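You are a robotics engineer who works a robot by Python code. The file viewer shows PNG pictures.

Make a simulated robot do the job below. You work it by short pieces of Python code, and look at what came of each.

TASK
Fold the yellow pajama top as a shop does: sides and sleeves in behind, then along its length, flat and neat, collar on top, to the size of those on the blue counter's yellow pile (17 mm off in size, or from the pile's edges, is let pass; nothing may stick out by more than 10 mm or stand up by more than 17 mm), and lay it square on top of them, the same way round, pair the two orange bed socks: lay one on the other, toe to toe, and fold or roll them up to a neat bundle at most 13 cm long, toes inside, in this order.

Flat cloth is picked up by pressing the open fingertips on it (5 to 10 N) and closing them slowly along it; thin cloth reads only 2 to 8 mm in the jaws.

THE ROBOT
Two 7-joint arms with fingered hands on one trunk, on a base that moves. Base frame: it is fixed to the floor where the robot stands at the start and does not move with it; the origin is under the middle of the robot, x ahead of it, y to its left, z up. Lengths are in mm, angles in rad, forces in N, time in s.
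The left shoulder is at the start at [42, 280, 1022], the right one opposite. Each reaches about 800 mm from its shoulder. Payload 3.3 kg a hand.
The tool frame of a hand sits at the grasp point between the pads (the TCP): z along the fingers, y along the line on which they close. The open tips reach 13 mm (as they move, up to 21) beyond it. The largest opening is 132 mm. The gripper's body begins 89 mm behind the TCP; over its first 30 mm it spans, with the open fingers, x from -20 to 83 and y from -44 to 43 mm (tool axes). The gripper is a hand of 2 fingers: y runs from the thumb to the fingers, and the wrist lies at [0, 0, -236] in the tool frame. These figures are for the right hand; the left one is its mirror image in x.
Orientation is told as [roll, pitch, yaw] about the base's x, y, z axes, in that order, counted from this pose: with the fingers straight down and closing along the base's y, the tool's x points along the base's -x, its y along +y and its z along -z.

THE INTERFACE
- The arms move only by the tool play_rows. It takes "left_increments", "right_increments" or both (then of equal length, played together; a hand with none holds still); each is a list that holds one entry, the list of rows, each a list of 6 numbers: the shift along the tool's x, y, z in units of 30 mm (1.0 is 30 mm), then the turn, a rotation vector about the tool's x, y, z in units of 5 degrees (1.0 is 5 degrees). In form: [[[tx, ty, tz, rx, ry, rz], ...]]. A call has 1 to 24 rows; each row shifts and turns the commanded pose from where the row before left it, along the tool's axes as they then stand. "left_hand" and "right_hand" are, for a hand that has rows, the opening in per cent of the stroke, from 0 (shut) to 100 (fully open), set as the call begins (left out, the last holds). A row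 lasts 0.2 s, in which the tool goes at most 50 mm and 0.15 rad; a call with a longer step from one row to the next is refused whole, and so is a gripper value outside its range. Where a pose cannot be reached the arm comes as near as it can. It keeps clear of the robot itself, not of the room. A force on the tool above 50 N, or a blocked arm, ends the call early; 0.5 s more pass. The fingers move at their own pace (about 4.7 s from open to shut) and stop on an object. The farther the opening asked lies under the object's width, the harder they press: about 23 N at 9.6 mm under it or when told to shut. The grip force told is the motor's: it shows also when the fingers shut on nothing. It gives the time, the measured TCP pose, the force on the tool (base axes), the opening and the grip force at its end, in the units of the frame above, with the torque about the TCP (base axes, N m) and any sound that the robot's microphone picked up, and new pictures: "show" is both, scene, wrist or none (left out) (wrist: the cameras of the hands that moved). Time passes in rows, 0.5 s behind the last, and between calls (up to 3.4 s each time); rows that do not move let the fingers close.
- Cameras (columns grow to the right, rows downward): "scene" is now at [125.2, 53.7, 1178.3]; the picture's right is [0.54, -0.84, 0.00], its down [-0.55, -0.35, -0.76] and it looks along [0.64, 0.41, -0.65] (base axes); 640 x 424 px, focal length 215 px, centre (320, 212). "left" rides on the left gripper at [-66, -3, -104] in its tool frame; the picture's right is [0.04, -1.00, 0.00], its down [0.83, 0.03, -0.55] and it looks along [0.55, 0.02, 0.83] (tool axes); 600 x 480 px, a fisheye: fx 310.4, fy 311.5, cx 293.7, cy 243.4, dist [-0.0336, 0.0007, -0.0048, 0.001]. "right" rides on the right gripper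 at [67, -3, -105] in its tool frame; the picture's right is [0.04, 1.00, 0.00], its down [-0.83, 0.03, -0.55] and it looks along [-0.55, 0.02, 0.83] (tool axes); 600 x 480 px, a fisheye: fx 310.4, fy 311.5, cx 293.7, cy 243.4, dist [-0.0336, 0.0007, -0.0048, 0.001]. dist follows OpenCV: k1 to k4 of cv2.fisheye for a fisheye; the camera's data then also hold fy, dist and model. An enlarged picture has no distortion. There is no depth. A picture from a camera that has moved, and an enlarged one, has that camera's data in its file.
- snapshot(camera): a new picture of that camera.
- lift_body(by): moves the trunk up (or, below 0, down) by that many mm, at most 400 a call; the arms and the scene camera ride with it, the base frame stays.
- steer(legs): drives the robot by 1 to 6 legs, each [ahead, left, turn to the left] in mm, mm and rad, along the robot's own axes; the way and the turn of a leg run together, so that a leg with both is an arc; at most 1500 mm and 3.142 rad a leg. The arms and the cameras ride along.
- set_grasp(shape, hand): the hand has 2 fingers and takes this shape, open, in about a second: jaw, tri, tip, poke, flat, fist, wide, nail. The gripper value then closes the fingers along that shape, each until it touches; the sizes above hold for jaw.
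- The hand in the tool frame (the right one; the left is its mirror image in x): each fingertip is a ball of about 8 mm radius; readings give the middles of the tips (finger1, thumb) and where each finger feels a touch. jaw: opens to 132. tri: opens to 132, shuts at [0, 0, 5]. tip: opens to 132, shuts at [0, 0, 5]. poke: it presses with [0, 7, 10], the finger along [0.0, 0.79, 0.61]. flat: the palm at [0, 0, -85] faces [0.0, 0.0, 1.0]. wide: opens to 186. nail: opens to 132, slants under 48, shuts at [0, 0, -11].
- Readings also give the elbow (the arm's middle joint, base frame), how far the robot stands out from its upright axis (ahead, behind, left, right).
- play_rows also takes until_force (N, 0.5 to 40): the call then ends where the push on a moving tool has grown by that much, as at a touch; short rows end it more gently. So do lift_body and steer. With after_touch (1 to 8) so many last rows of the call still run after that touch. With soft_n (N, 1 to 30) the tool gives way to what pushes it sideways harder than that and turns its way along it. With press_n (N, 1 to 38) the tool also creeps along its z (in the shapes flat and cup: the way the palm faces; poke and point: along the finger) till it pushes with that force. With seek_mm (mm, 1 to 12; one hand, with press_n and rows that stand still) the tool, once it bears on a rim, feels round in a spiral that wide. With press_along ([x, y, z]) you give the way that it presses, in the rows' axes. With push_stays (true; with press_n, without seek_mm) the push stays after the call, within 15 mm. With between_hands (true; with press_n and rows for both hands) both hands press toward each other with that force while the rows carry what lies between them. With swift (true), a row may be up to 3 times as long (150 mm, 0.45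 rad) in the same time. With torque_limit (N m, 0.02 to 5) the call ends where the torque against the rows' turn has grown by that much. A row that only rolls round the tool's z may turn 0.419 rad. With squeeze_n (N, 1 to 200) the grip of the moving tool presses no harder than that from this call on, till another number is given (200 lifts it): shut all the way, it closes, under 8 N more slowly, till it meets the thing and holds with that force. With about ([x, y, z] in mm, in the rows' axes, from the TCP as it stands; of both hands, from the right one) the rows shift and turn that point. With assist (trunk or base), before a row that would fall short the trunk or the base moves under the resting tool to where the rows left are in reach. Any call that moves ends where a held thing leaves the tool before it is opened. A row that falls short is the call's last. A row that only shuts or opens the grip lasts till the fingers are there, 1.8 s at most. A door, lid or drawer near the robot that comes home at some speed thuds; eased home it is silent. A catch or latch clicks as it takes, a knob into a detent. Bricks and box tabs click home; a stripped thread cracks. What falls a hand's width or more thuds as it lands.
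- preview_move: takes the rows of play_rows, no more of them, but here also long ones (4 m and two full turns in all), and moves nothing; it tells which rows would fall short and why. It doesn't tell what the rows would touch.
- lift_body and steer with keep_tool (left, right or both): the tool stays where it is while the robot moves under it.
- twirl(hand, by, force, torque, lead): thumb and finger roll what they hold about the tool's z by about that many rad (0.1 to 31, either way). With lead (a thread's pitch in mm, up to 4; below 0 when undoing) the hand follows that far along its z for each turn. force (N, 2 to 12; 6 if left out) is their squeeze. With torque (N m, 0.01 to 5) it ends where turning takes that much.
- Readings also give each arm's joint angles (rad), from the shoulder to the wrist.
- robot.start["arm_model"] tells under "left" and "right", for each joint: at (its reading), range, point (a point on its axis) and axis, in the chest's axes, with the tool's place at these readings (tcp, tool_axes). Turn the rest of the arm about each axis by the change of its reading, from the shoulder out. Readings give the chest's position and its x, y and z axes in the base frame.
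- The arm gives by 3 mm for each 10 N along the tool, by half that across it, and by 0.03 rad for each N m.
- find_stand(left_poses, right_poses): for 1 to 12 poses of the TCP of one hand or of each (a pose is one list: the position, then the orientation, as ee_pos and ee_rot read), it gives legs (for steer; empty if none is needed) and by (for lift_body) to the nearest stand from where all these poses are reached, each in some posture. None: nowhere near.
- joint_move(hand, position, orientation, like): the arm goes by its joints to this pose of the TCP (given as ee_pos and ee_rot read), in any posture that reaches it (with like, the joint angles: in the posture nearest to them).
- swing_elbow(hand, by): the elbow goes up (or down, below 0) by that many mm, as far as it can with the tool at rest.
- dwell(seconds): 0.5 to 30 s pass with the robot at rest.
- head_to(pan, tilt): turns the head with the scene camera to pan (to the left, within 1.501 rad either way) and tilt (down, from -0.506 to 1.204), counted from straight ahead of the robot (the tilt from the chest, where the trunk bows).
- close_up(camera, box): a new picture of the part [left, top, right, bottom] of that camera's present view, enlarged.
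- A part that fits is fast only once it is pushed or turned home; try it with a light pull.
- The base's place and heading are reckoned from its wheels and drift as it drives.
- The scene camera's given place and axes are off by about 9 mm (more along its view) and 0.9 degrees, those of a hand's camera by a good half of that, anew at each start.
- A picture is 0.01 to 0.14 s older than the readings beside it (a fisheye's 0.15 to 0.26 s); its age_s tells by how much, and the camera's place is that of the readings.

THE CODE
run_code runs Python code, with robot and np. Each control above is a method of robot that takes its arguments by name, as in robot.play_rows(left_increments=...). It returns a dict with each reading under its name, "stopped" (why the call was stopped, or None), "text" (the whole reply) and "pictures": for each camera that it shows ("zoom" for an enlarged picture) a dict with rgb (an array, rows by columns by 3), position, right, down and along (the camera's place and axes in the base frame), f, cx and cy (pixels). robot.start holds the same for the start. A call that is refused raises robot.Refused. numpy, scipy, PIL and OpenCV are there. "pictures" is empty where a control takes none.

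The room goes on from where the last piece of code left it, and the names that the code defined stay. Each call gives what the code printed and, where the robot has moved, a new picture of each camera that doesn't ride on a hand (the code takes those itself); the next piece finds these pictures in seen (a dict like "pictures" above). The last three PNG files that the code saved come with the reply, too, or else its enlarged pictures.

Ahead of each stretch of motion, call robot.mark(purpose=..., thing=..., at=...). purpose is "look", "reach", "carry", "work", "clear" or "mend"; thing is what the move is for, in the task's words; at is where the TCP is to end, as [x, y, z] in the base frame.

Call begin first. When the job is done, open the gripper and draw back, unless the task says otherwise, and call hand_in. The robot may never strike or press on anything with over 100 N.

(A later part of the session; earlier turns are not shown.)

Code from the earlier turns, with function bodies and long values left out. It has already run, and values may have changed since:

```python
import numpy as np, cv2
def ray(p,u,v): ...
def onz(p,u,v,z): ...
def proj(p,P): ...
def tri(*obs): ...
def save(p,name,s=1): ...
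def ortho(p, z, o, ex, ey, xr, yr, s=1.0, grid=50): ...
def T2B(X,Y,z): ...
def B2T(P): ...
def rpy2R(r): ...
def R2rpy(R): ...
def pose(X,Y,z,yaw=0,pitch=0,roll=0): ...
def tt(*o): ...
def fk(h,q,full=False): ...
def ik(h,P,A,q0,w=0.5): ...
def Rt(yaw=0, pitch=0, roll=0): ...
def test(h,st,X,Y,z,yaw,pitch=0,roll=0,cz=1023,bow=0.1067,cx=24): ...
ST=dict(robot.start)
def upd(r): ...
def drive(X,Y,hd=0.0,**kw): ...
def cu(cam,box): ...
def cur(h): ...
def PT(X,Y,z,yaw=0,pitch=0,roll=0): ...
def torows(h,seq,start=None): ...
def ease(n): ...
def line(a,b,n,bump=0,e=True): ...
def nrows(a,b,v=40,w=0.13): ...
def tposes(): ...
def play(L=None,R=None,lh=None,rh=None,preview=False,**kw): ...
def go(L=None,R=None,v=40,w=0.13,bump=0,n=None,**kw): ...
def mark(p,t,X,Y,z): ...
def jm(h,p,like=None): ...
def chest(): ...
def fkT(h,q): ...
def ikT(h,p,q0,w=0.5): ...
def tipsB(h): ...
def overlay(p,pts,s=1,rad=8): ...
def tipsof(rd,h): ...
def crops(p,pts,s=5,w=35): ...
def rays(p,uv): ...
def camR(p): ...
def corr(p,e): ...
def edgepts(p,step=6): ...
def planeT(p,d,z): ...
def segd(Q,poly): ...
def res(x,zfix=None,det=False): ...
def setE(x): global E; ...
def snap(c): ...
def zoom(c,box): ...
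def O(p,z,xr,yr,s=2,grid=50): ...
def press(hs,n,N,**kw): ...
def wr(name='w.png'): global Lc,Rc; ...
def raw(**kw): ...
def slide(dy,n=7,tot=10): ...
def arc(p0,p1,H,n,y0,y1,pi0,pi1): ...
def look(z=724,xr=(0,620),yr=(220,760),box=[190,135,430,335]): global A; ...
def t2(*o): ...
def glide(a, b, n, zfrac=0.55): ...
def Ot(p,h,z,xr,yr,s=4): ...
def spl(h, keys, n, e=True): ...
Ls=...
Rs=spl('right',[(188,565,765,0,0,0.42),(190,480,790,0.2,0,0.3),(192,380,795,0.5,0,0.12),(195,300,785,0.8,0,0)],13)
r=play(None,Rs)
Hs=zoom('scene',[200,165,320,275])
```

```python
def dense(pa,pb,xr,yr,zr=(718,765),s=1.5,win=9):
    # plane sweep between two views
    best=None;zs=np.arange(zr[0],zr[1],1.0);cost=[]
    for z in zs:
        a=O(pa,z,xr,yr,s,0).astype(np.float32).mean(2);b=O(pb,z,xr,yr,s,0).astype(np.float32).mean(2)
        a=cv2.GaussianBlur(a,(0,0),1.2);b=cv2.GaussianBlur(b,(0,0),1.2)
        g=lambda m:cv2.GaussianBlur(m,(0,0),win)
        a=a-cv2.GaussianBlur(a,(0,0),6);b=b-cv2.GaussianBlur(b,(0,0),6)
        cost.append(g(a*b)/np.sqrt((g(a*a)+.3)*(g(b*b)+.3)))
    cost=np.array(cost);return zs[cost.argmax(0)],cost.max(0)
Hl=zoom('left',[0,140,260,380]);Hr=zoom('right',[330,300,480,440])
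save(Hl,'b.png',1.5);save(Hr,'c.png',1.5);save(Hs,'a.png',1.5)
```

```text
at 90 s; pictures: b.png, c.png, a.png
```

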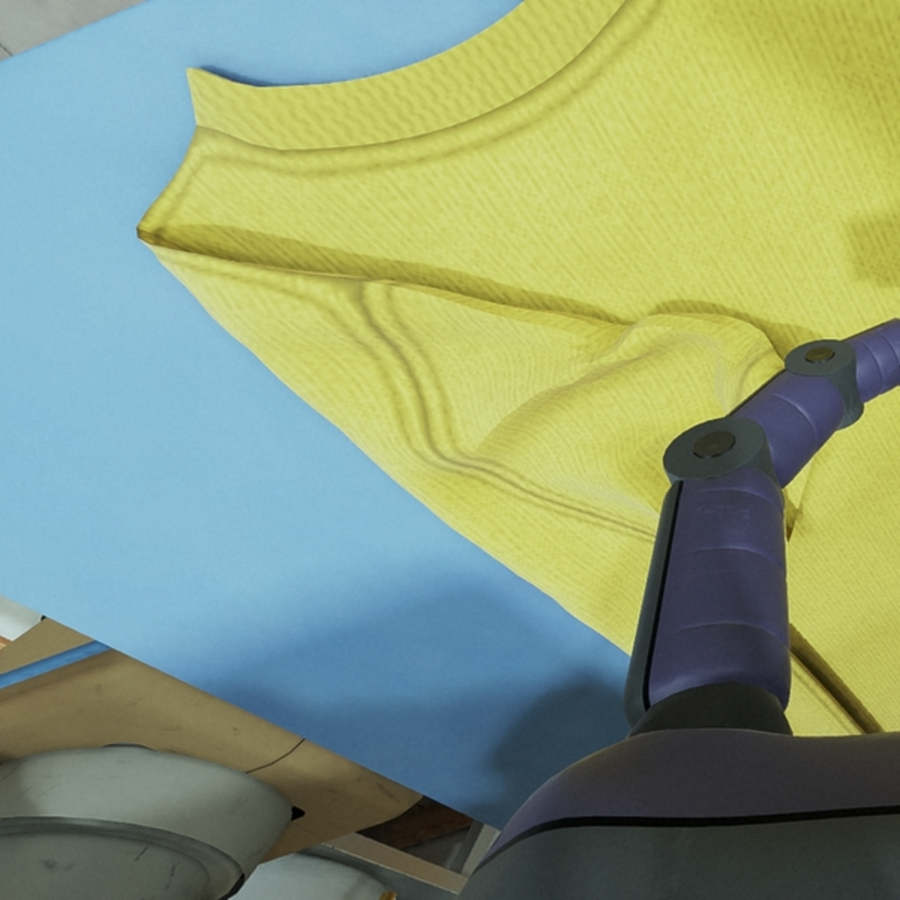

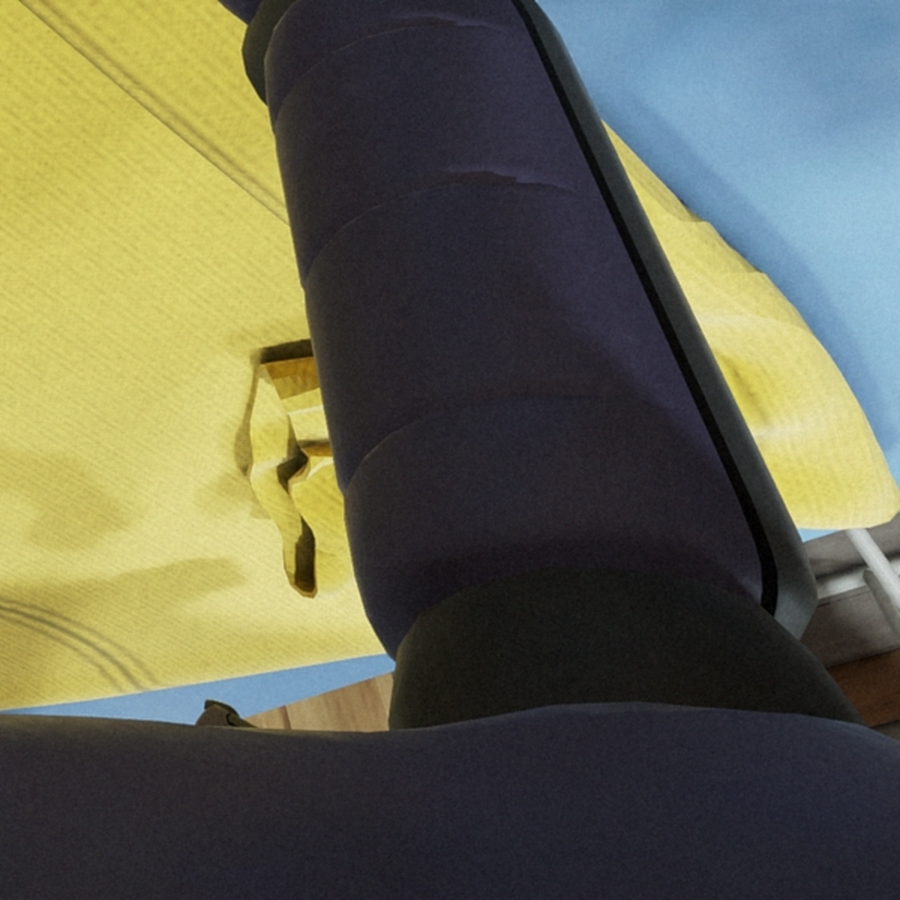

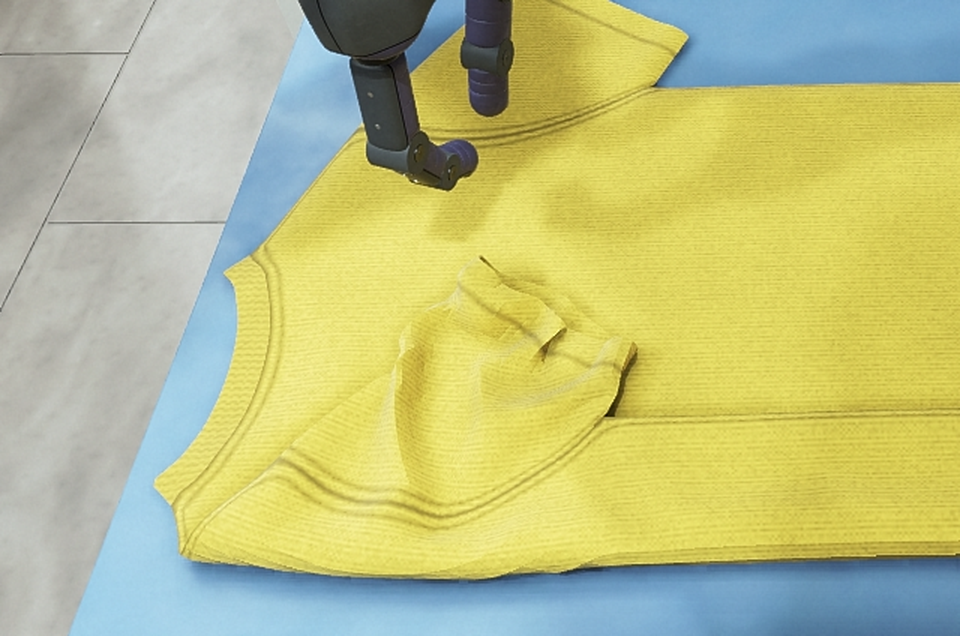

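```python
print('seam top',t2((Hs,1.5,283,455),(Hl,1.5,372,284)))
print('seam pin',t2((Hs,1.5,442,521),(Hl,1.5,445,458)))
print('ridge',t2((Hs,1.5,402,345),(Hl,1.5,645,325)))
print('corner',t2((Hs,1.5,182,555),(Hl,1.5,139,232)))
print('collar',t2((Hs,1.5,156,482),(Hl,1.5,189,68)))
print('tip',t2((Hs,1.5,481,257),(Hr,1.5,310,594)))
print('cuff pleat',t2((Hs,1.5,566,327),(Hr,1.5,290,483)))
print('cuff low',t2((Hs,1.5,636,347),(Hr,1.5,260,360)))
zz,cc=dense(Hs,Lc,(160,340),(500,700),s=2,win=10)
import matplotlib
```

```text
seam top (array([214.5, 652.2, 732.8]), array([0.5, 0.5]))
seam pin (array([186.6, 591.5, 727.4]), array([5.6, 5.6]))
ridge (array([269.1, 616.7, 730.3]), array([1.3, 1.3]))
corner (array([173.9, 680.7, 728.7]), array([0.5, 0.5]))
collar (array([209.1, 706.3, 720.4]), array([0.1, 0.1]))
tip (array([302.3, 586.6, 747.2]), array([0.1, 0.1]))
cuff pleat (array([278.8, 548.4, 737.2]), array([4.8, 4.8]))
cuff low (array([269.7, 519.6, 726.4]), array([0.3, 0.3]))
Traceback (most recent call last):
  File "code53", line 11, in <module>
    import matplotlib
ModuleNotFoundError: No module named 'matplotlib'
at 90 s; pictures: none, as the robot has not moved
```

```python
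Ls=spl('left',[(300,605,795,1.4,-0.08,-0.1),(225,598,785,1.52,0,-0.25),(197,590,748,1.57,0,-0.3)],13)
Rs=spl('right',[(215,390,800,0.5,-0.02,0.2),(245,510,795,0.2,-0.08,0.42),(264,572,756,0,-0.12,0.5)],13)
st=line(PT(264,574,740,0,-0.12,0.5),PT(358,603,738,0,-0.52,0.52),8,e=False)
r=play(Ls+Ls[-1:]*8,Rs+st,preview=True)
```

```text
every row is in reach
left fingertips at the last pose, as now bent (base frame): [[391.0, 644.0, 743.0], [421.0, 655.0, 743.0]]
right fingertips at the last pose, as now bent (base frame): [[551.0, 722.0, 736.0], [557.0, 712.0, 731.0]]
at 90 s; pictures: scene
```

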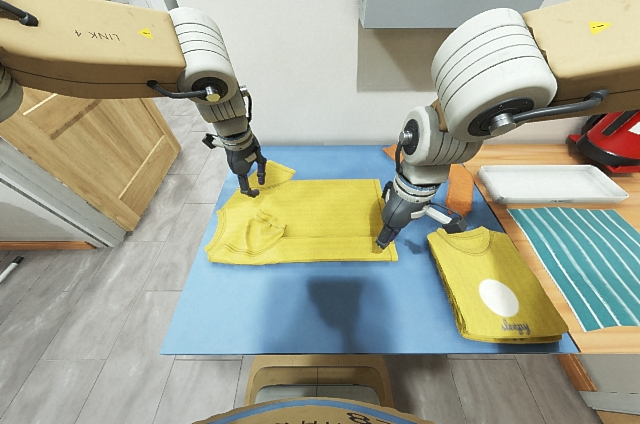

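```python
def dn(h,R=None): 
    R=cur(h)[1] if R is None else R; return [float(v) for v in R.T@np.array([0,0,-1.])]
mark('reach','yellow pajama top, near sleeve root',197,590,737)
Ls[-1]=PT(197,590,742,1.57,0,-0.3);Rs[-1]=PT(264,572,750,0,-0.12,0.5)
r=play(Ls,Rs)
r=press(('left',),5,8,push_stays=True,press_along=dn('left'))
wr()
```

```text
left T [196.6 590.8 741.4] yaw,roll,pitch [ 1.574 -0.302 -0.006] F [-0.5, 0.4, 0.1] open 16.5 grip 0.1 tips [[0.0, 16.2, 5.3], [0.3, -16.5, 5.0]] q [1.995, 0.569, -1.965, 2.044, -0.953, 0.164, -0.082]
right T [262.8 572.4 749.9] yaw,roll,pitch [ 0.003  0.492 -0.12 ] F [-0.4, -0.3, 0.0] open 0.0 grip 3.9 tips [[-0.4, 4.2, 4.4], [-0.2, -6.3, 2.7]] q [1.792, -0.161, -1.778, 1.241, -0.88, 0.127, 1.454]
t 93.9 stopped None base [-1.71548e+02  4.45481e+02  3.40000e-01] chest [-146.  447. 1023.]
["left joints allow a turn about the tool's z of: [2.967, -3.142]", "right joints allow a turn about the tool's z of: [2.094, -1.92]"]
left T [196.8 590.8 736.8] yaw,roll,pitch [ 1.573 -0.304 -0.005] F [-1.5, 0.4, 9.4] open 15.3 grip 0.0 tips [[0.0, 16.2, 5.3], [0.3, -16.5, 5.0]] q [1.981, 0.569, -1.969, 2.037, -0.948, 0.152, -0.093]
right T [262.8 572.4 749.3] yaw,roll,pitch [ 0.003  0.492 -0.12 ] F [-0.5, -0.1, 0.2] open 0.0 grip 9.6 tips [[-0.7, 6.0, 7.2], [-0.1, -6.3, 6.0]] q [1.789, -0.162, -1.78, 1.236, -0.88, 0.129, 1.45]
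t 95.4 stopped None base [-1.71515e+02  4.45576e+02  3.40000e-01] chest [-147.  447. 1023.]
["left joints allow a turn about the tool's z of: [2.967, -3.142]"]
at 95 s; pictures: scene, w.png
```

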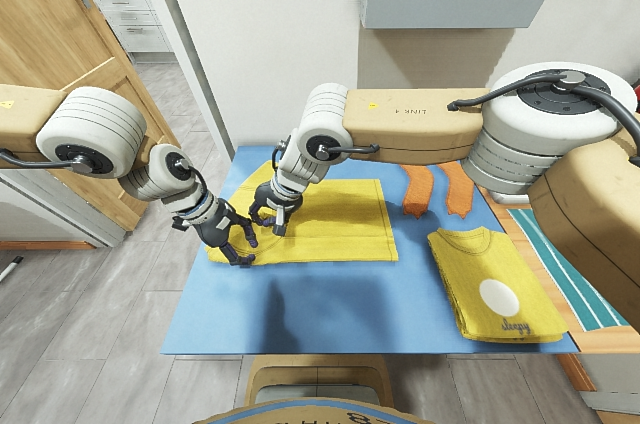

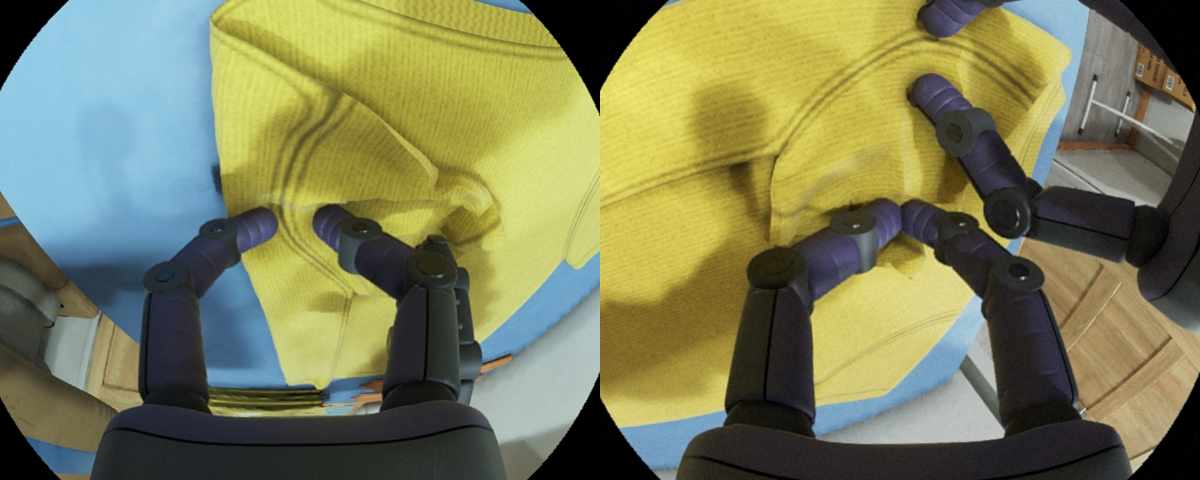

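```python
mark('work','yellow pajama top, stroke the near sleeve flat',358,603,737)
s0=PT(266,574,738.5,0,-0.12,0.5)
Rs=line(cur('right'),s0,2,e=False)+[s0]+line(s0,PT(356,603,737,0,-0.5,0.52),12,e=False)
r=play(None,Rs,press_n=3,press_along=dn('right',PT(0,0,0,0,-0.3,0.5)[1]))
mark('reach','yellow pajama top, near flap at the hem',205,310,745)
Rs=spl('right',[(352,585,770,0,-0.42,0.48),(305,480,795,0.2,-0.22,0.33),(240,370,790,0.5,-0.05,0.1),(208,312,746,0.78,0,0)],14)
r=play(None,Rs,rh=17)
look();Hs=zoom('scene',[200,165,320,275]);save(Hs,'a.png',1.7)
```

```text
left T [197.5 590.9 736.8] yaw,roll,pitch [ 1.573 -0.304 -0.005] F [-0.5, 0.7, 8.6] open 15.3 grip 0.2 tips [[0.4, 15.0, 5.1], [-0.5, -15.6, 4.1]] q [1.981, 0.569, -1.969, 2.035, -0.948, 0.154, -0.093]
right T [355.7 604.  736.9] yaw,roll,pitch [ 0.002  0.526 -0.495] F [-0.5, -0.3, 0.4] open 0.0 grip 23.3 tips [[-0.2, 5.2, 7.1], [-0.4, -4.0, 3.8]] q [1.712, -0.288, -1.922, 0.983, -0.644, -0.086, 1.208]
t 98.9 stopped None base [-1.71548e+02  4.45481e+02  3.40000e-01] chest [-146.  447. 1023.]
["right joints allow a turn about the tool's z of: [2.618, 0.0]"]
Traceback (most recent call last):
  File "code56", line 8, in <module>
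    r=play(None,Rs,rh=17)
  File "code11", line 30, in play
    r=upd(robot.play_rows(**a,**kw));tposes()
          ~~~~~~~~~~~~~~~^^^^^^^^^^
Refused: row 7 steps farther than a row can; nothing moved
at 99 s; pictures: scene
```

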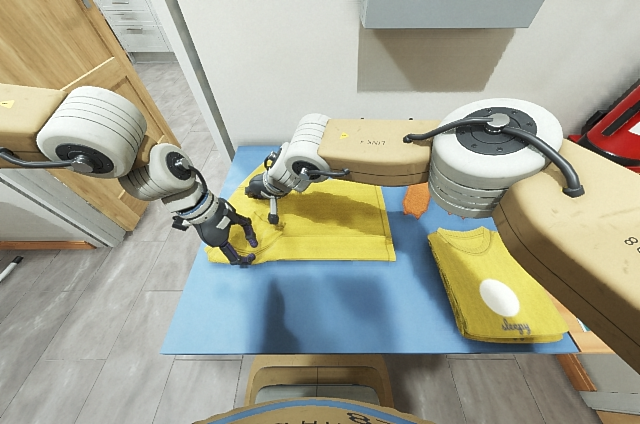

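```python
Rs=spl('right',[(352,585,770,0,-0.42,0.48),(305,480,795,0.2,-0.22,0.33),(240,370,790,0.5,-0.05,0.1),(210,312,746,0.78,0,0)],17)
r=play(None,Rs,rh=17)
look();Hs=zoom('scene',[200,165,320,275]);save(Hs,'a.png',1.7)
```

```text
left T [197.3 590.7 737. ] yaw,roll,pitch [ 1.573 -0.304 -0.007] F [0.4, 0.2, 8.1] open 16.2 grip 0.1 tips [[0.3, 15.9, 4.9], [1.0, -16.6, 5.7]] q [1.983, 0.572, -1.967, 2.039, -0.949, 0.154, -0.093]
right T [208.7 312.2 745.1] yaw,roll,pitch [ 0.778  0.004 -0.004] F [-0.6, -0.1, 0.0] open 21.9 grip 0.2 tips [[-0.1, 18.5, 4.6], [0.2, -19.2, 4.4]] q [2.011, 0.241, -1.906, 1.838, -1.239, 0.239, 0.808]
t 103.5 stopped None base [-1.71548e+02  4.45481e+02  3.40000e-01] chest [-146.  446. 1022.]
["right joints allow a turn about the tool's z of: [2.269, -4.014]"]
at 104 s; pictures: scene, o1.png, w.png, a.png
```

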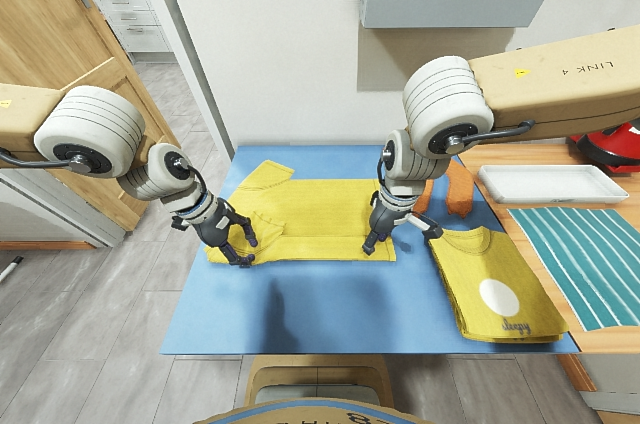

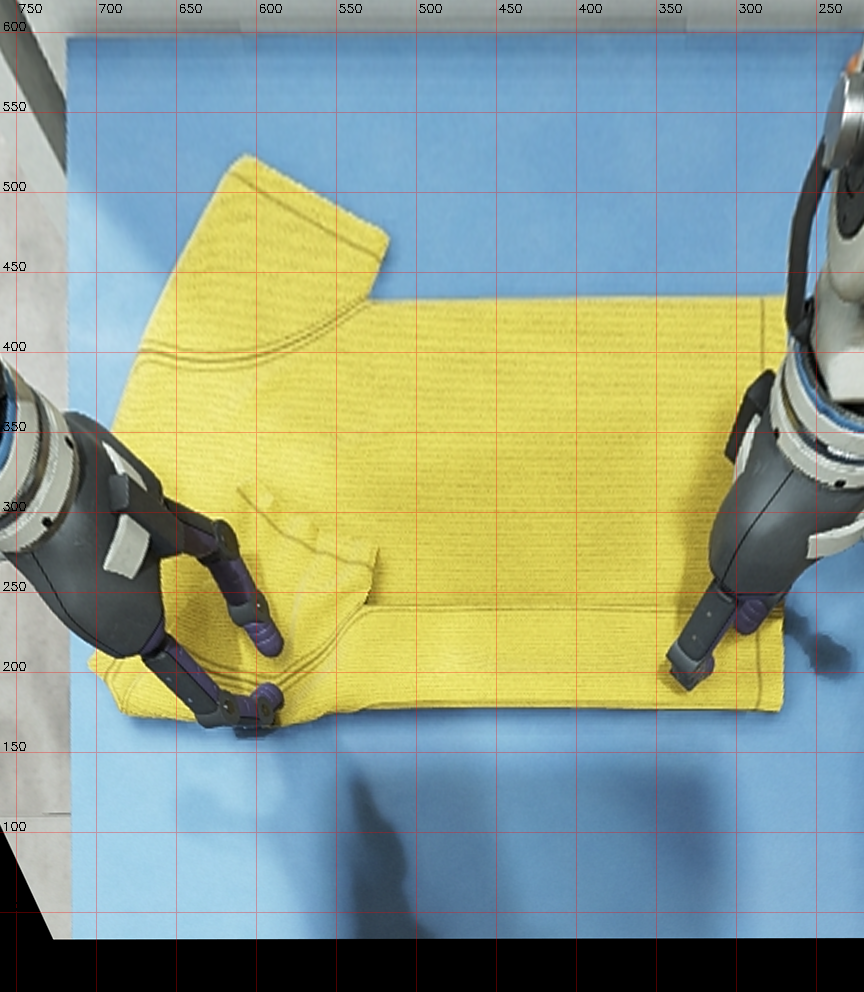

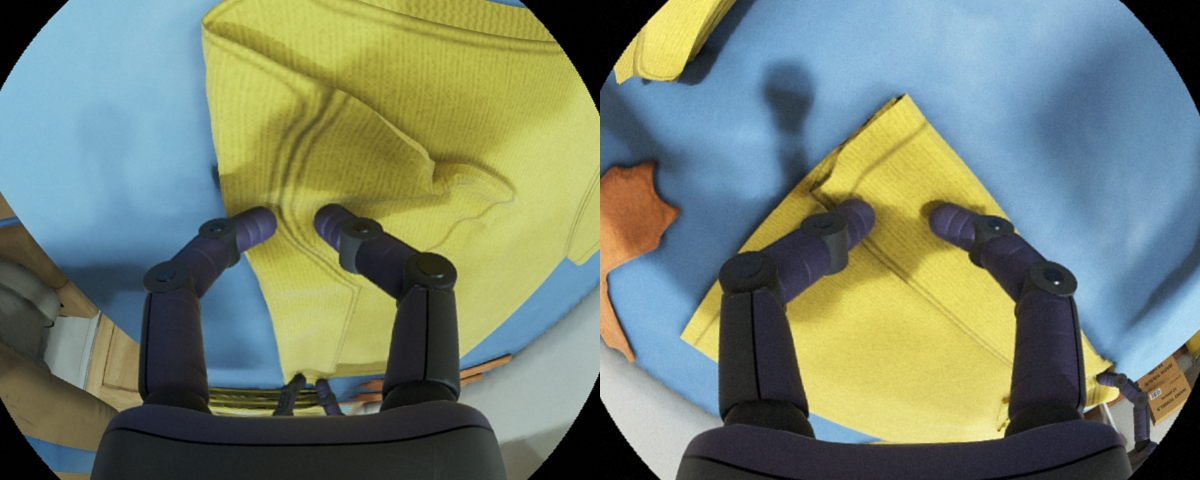

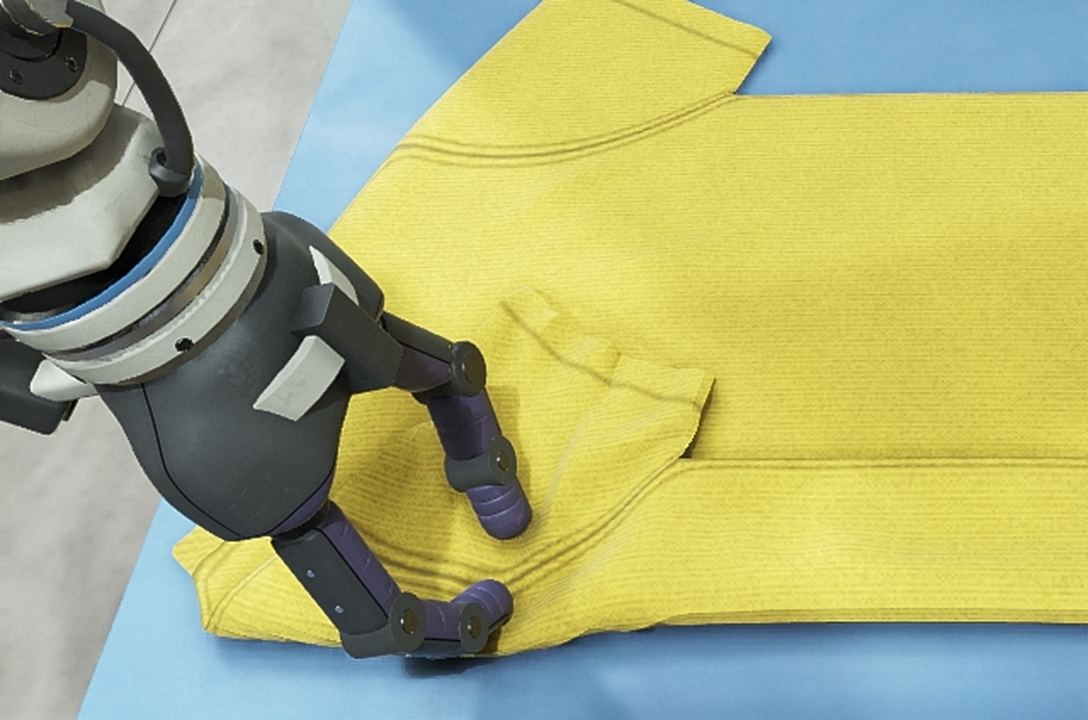

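```python
Rs=line(cur('right'),PT(209,312,738,0.78),2,e=False)+[PT(209,312,738,0.78)]*2+line(PT(209,312,738,0.78),PT(78,309,738,0.78),12)
Ls=[cur('left')]*4+line(cur('left'),PT(68,585,737.3,1.573,0,0.05),12)
r=play(Ls,Rs,preview=True)
if 'short' not in r['text']:
    mark('work','yellow pajama top, slide it nearer',78,309,738)
    r=play(Ls,Rs,press_n=4)
    look()
```

```text
every row is in reach
left fingertips at the last pose, as now bent (base frame): [[270.0, 598.0, 730.0], [301.0, 608.0, 730.0]]
right fingertips at the last pose, as now bent (base frame): [[370.0, 353.0, 733.0], [405.0, 336.0, 733.0]]
left T [ 67.6 585.3 737. ] yaw,roll,pitch [ 1.569  0.052 -0.002] F [1.4, 0.2, 3.7] open 11.4 grip 0.5 tips [[-0.4, 11.5, 4.4], [-0.2, -14.1, 4.2]] q [2.073, 0.126, -1.854, 2.419, -1.171, 0.126, 0.681]
right T [ 79.2 307.8 737.7] yaw,roll,pitch [ 0.777 -0.005 -0.005] F [0.5, -0.1, 3.2] open 22.2 grip 0.0 tips [[-0.1, 18.5, 4.6], [-0.4, -19.6, 3.8]] q [1.986, 0.215, -1.777, 2.41, -1.264, 0.099, 1.405]
t 107.2 stopped None base [-1.71548e+02  4.45481e+02  3.40000e-01] chest [-147.  446. 1022.]
["left joints allow a turn about the tool's z of: [3.665, -2.269]", "right joints allow a turn about the tool's z of: [1.571, -4.363]"]
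at 107 s; pictures: scene, o1.png, w.png
```

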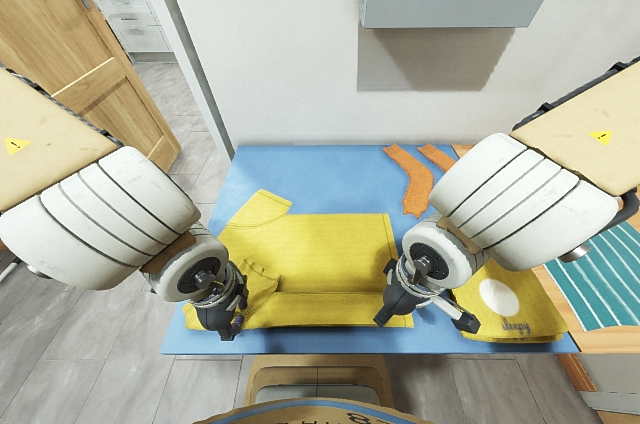

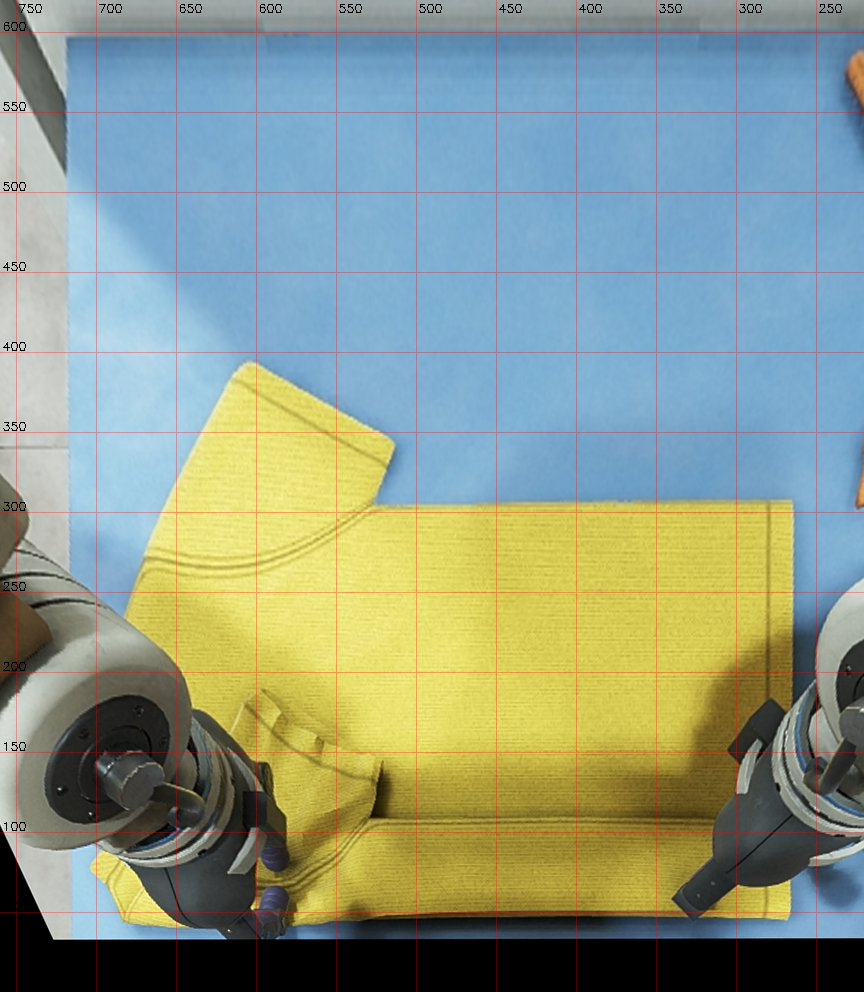

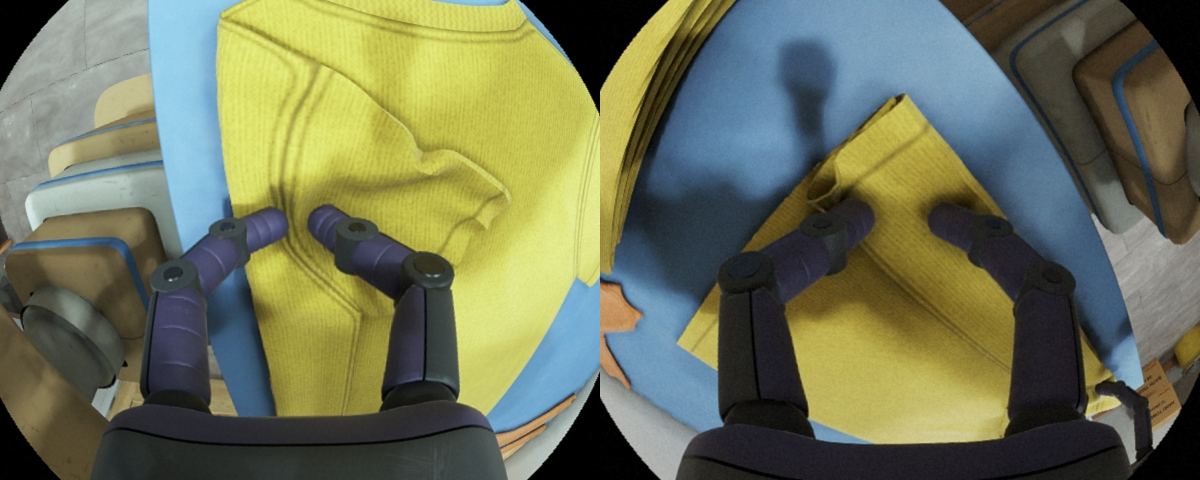

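```python
for lean in (0.3,0.42,0.55):
    Ls=spl('left',[(80,586,762,1.58,0,0.02),(190,592,790,1.68,-0.1*lean,-0.4*lean),(320,596,778,1.81,-0.24*lean,-0.85*lean),(371.5,597.5,745,1.852,-0.277*lean,-0.96*lean)],15)
    Rs=spl('right',[(86,307,760,0.78),(165,298,782,0.785),(255,287,772,0.785),(289.3,282.7,744,0.785)],15)
    r=play(Ls,Rs,preview=True)
    if 'short' not in r['text']:break
print(lean)
if 'short' not in r['text']:
    mark('reach','yellow pajama top, far sleeve tip and hem corner',289,283,735)
    r=play(Ls,Rs,lh=15,rh=15);look()
    save(np.hstack([Ot(Lc,'left',722,(290,430),(520,660)),Ot(Rc,'right',722,(210,350),(220,360))]),'c.png')
```

```text
every row is in reach
left fingertips at the last pose, as now bent (base frame): [[560.0, 708.0, 738.0], [580.0, 722.0, 738.0]]
right fingertips at the last pose, as now bent (base frame): [[576.0, 399.0, 737.0], [612.0, 383.0, 737.0]]
0.3
left T [ 70.6 585.2 754.3] yaw,roll,pitch [1.567 0.037 0.009] F [0.1, 0.0, -0.1] open 19.5 grip 0.0 tips [[0.3, 17.7, 4.2], [-0.8, -18.2, 5.0]] q [2.114, 0.173, -1.82, 2.421, -1.164, 0.188, 0.649]
right T [ 78.7 308.1 753.4] yaw,roll,pitch [0.785 0.004 0.006] F [-0.2, -0.4, -0.1] open 20.1 grip 0.1 tips [[-0.5, 16.9, 4.5], [-0.3, -17.5, 4.1]] q [2.075, 0.229, -1.799, 2.417, -1.189, 0.161, 1.389]
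t 108.4 stopped stopped in row 4 (right hand): the held thing left the tool; the commanded pose is now the measured one base [-1.71548e+02  4.45481e+02  3.40000e-01] chest [-147.  446. 1023.]
["left joints allow a turn about the tool's z of: [3.491, -2.269]", "right joints allow a turn about the tool's z of: [1.571, -4.363]", 'stopped in row 4 (right hand): the held thing left the tool; the commanded pose is now the measured one']
at 108 s; pictures: scene, o1.png, w.png, c.png
```

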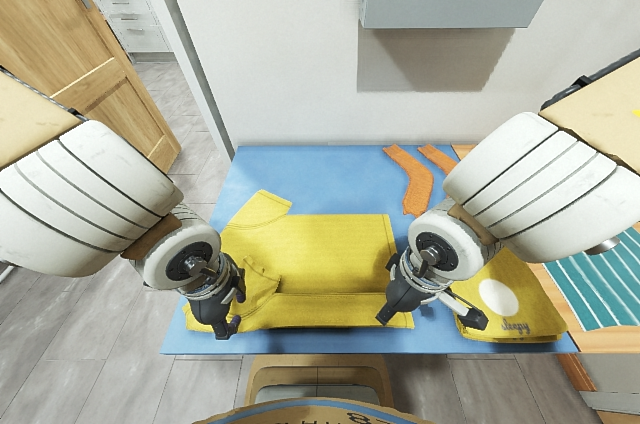

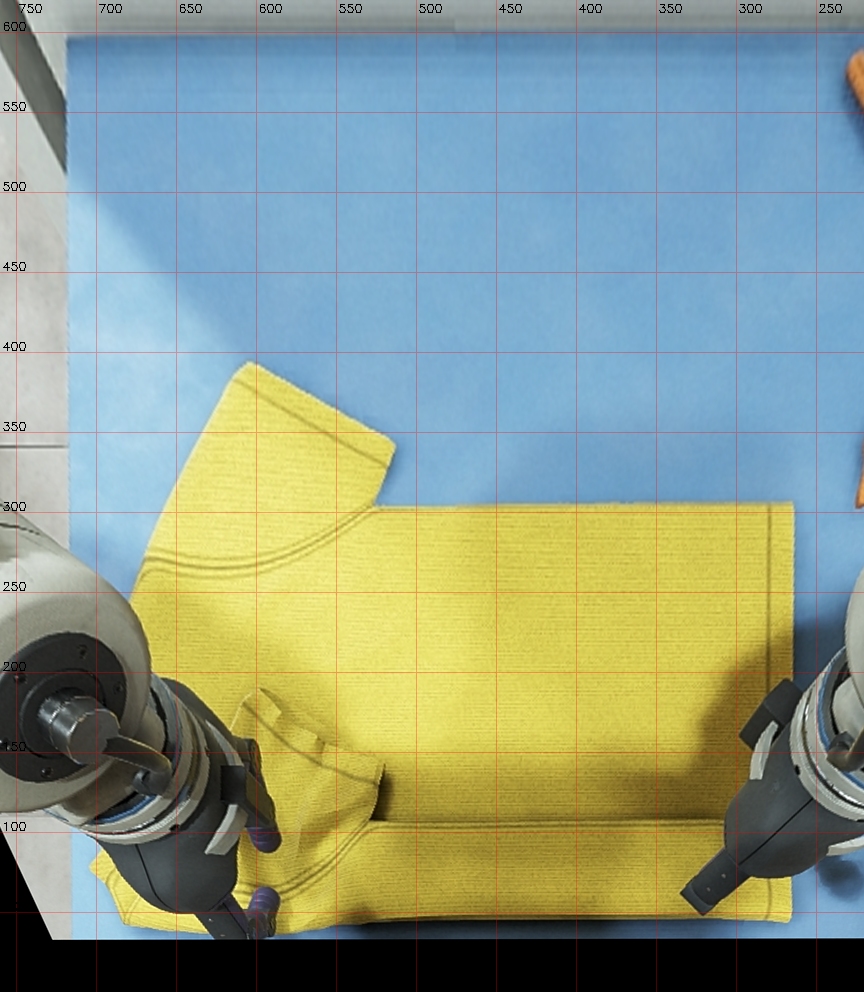

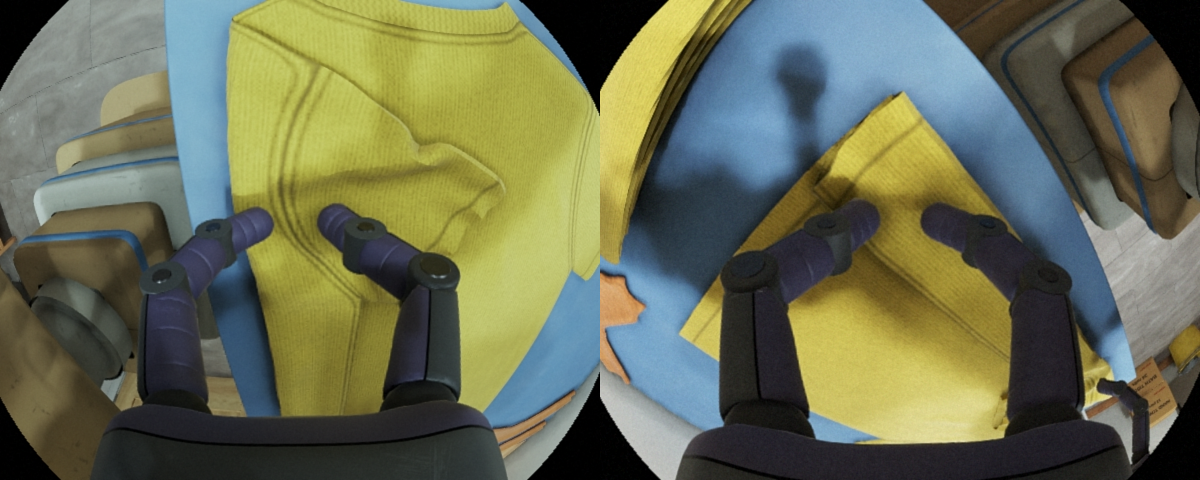

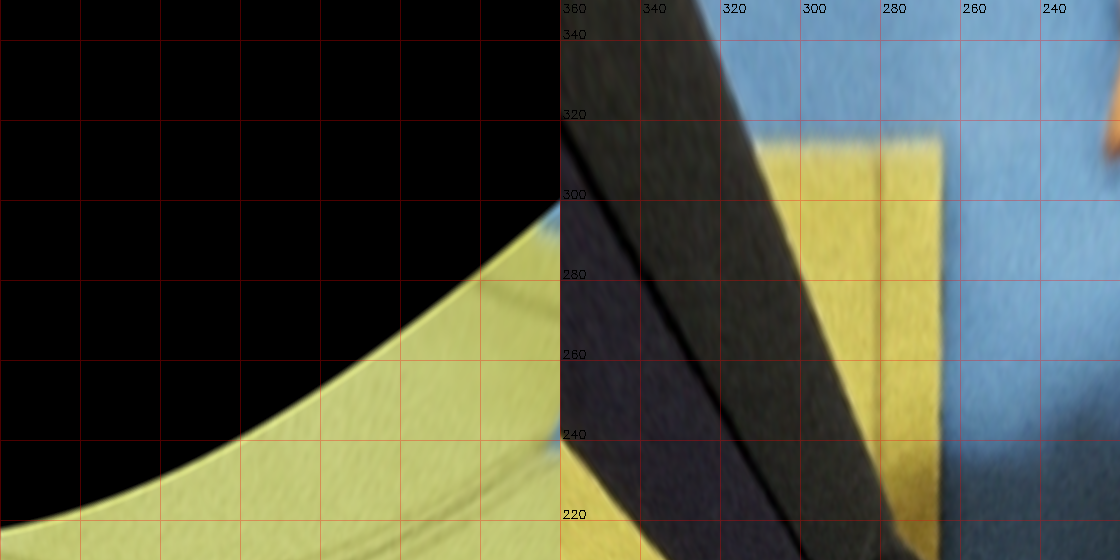

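```python
lean=0.3
Ls=spl('left',[(120,588,783,1.62,-0.02,-0.05),(220,592,790,1.7,-0.04,-0.15),(325,596,776,1.81,-0.07,-0.25),(371,597.5,745,1.852,-0.277*lean,-0.96*lean)],14)
Rs=spl('right',[(112,304,777,0.78),(180,296,782,0.785),(255,287,772,0.785),(288.3,282.7,744,0.785)],14)
r=play(Ls,Rs);look()
save(np.hstack([Ot(Lc,'left',722,(290,430),(520,660)),Ot(Rc,'right',722,(210,350),(220,360))]),'c.png')
```

```text
left T [371.5 598.4 744.5] yaw,roll,pitch [ 1.851 -0.286 -0.081] F [-0.4, -0.1, 0.0] open 19.5 grip 0.1 tips [[0.3, 17.7, 4.2], [-0.8, -18.2, 5.0]] q [1.913, 0.248, -2.068, 1.094, -0.972, 0.511, -0.319]
right T [288.2 282.9 744.5] yaw,roll,pitch [ 0.785 -0.005  0.002] F [-0.6, -0.2, -0.3] open 20.7 grip 0.0 tips [[0.2, 17.7, 4.7], [-0.3, -17.5, 4.1]] q [2.047, 0.175, -2.122, 1.454, -1.134, 0.415, 0.483]
t 111.7 stopped None base [-1.71548e+02  4.45481e+02  3.40000e-01] chest [-145.  446. 1023.]
["left joints allow a turn about the tool's z of: [2.967, -3.665]", "right joints allow a turn about the tool's z of: [2.618, -3.665]"]
at 112 s; pictures: scene, o1.png, w.png, c.png
```

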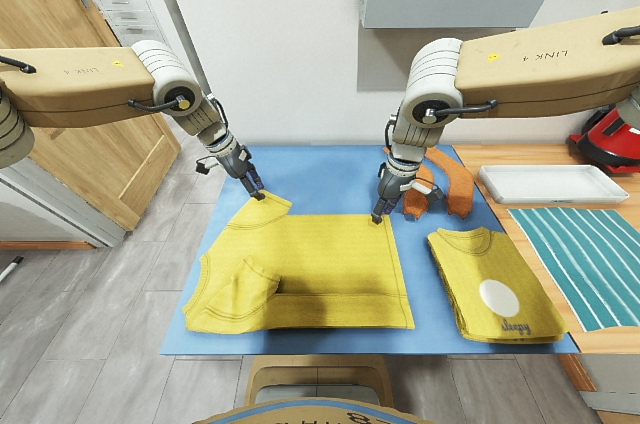

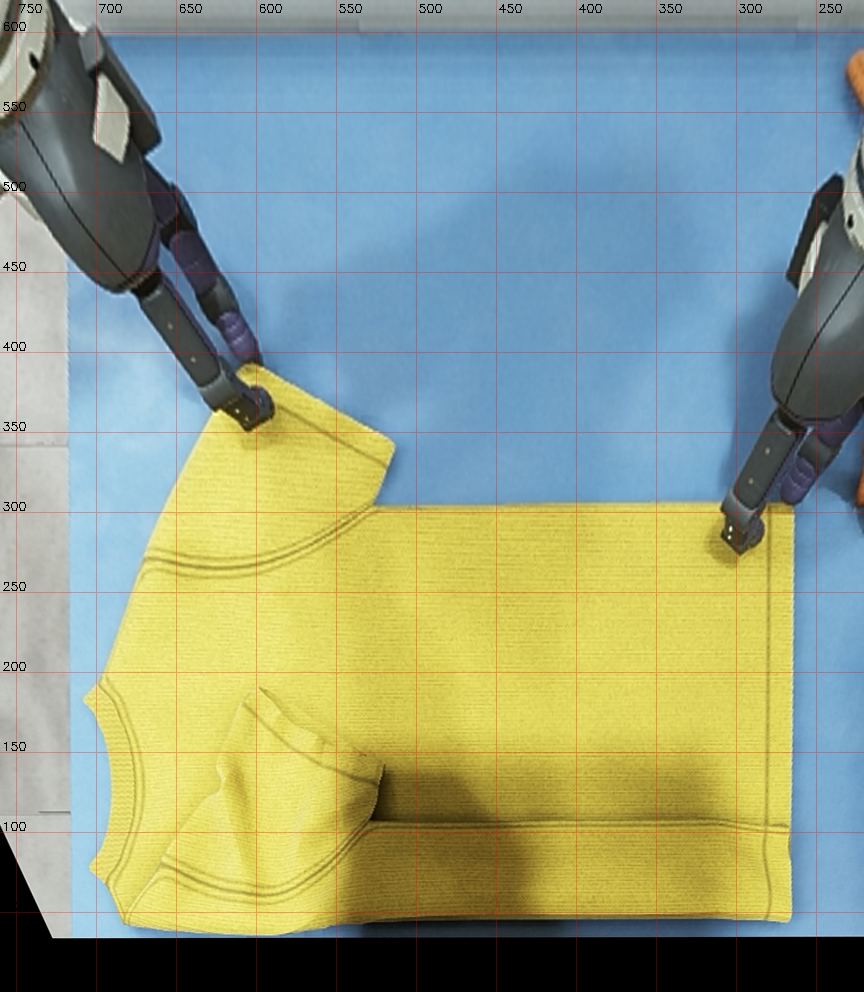

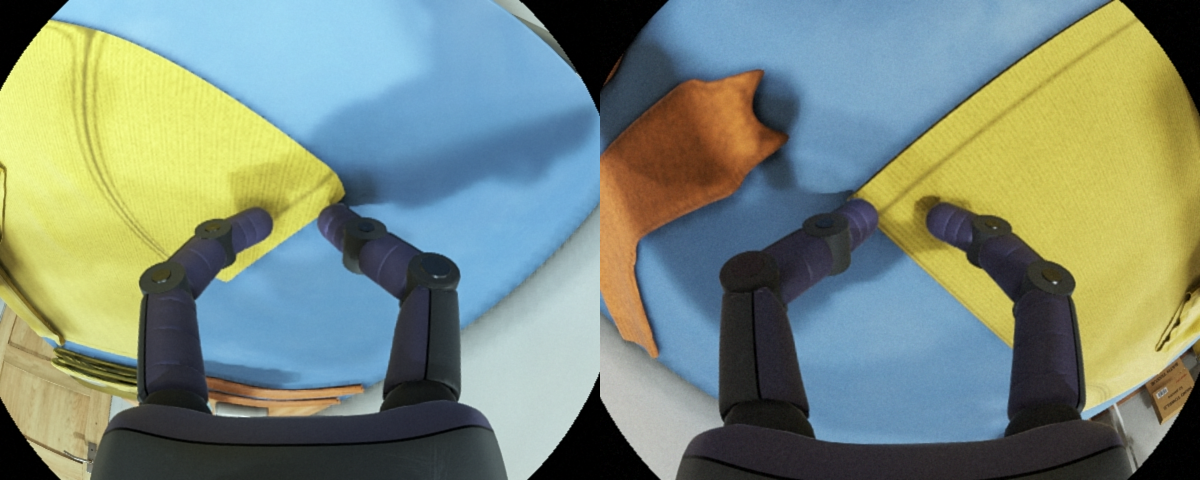

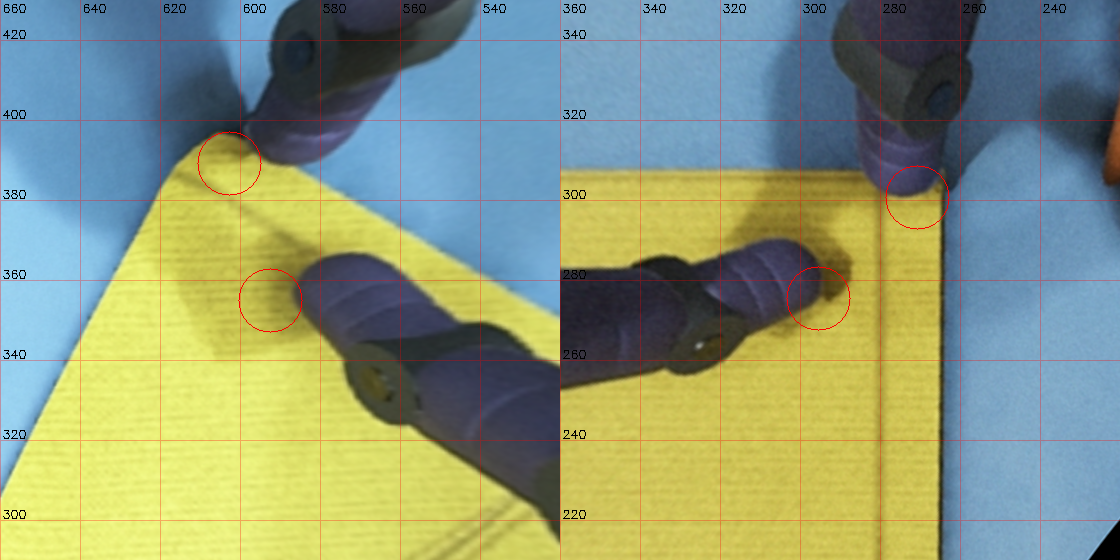

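```python
Ls=line(cur('left'),PT(371.3,598.8,737,1.852,-0.083,-0.288),2,e=False);Ls+=Ls[-1:]*4
Rs=line(cur('right'),PT(288,283,737.5,0.785),2,e=False);Rs+=Rs[-1:]*4
r=play(Ls,Rs,press_n=6,lh=17.5,rh=17.5)
mark('work','yellow pajama top, pinch far sleeve tip and hem corner',281,290,735)
r=raw(left_increments=slide(10,4,6),right_increments=slide(10,4,6),left_hand=0,right_hand=0,press_n=6)
wr()
save(np.hstack([zoom('left',[200,130,400,330])['rgb'],zoom('right',[200,130,400,330])['rgb']]),'a.png')
```

```text
left T [372.2 596.8 735.3] yaw,roll,pitch [ 1.852 -0.29  -0.085] F [-1.2, 0.1, 6.5] open 23.4 grip 0.2 tips [[-0.6, 18.5, 4.8], [0.1, -20.8, 5.0]] q [1.888, 0.246, -2.066, 1.087, -0.955, 0.496, -0.321]
right T [288.5 283.1 733.5] yaw,roll,pitch [ 0.785  0.004 -0.006] F [-0.1, -0.1, 3.5] open 19.2 grip 1.2 tips [[-0.9, 12.4, 3.6], [-0.4, -14.9, 3.1]] q [2.021, 0.185, -2.122, 1.463, -1.115, 0.379, 0.489]
t 113.4 stopped None base [-1.71548e+02  4.45481e+02  3.40000e-01] chest [-146.  446. 1023.]
["left joints allow a turn about the tool's z of: [2.967, -3.665]", "right joints allow a turn about the tool's z of: [2.618, -3.665]"]
left T [363.4 594.3 736.3] yaw,roll,pitch [ 1.852 -0.291 -0.09 ] F [0.8, 0.6, 6.4] open 0.0 grip 23.3 tips [[0.4, 6.9, 5.9], [-0.1, -8.3, 5.3]] q [1.895, 0.278, -2.04, 1.164, -0.96, 0.449, -0.29]
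right T [281.9 290.5 731.8] yaw,roll,pitch [ 0.785  0.003 -0.007] F [0.5, -1.3, 7.0] open 8.7 grip 23.3 tips [[-0.4, 3.8, 0.9], [0.3, -7.2, 1.8]] q [2.016, 0.178, -2.107, 1.487, -1.119, 0.361, 0.522]
t 115.1 stopped None base [-1.71548e+02  4.45481e+02  3.40000e-01] chest [-146.  446. 1023.]
[]
at 116 s; pictures: scene, w.png, a.png
```

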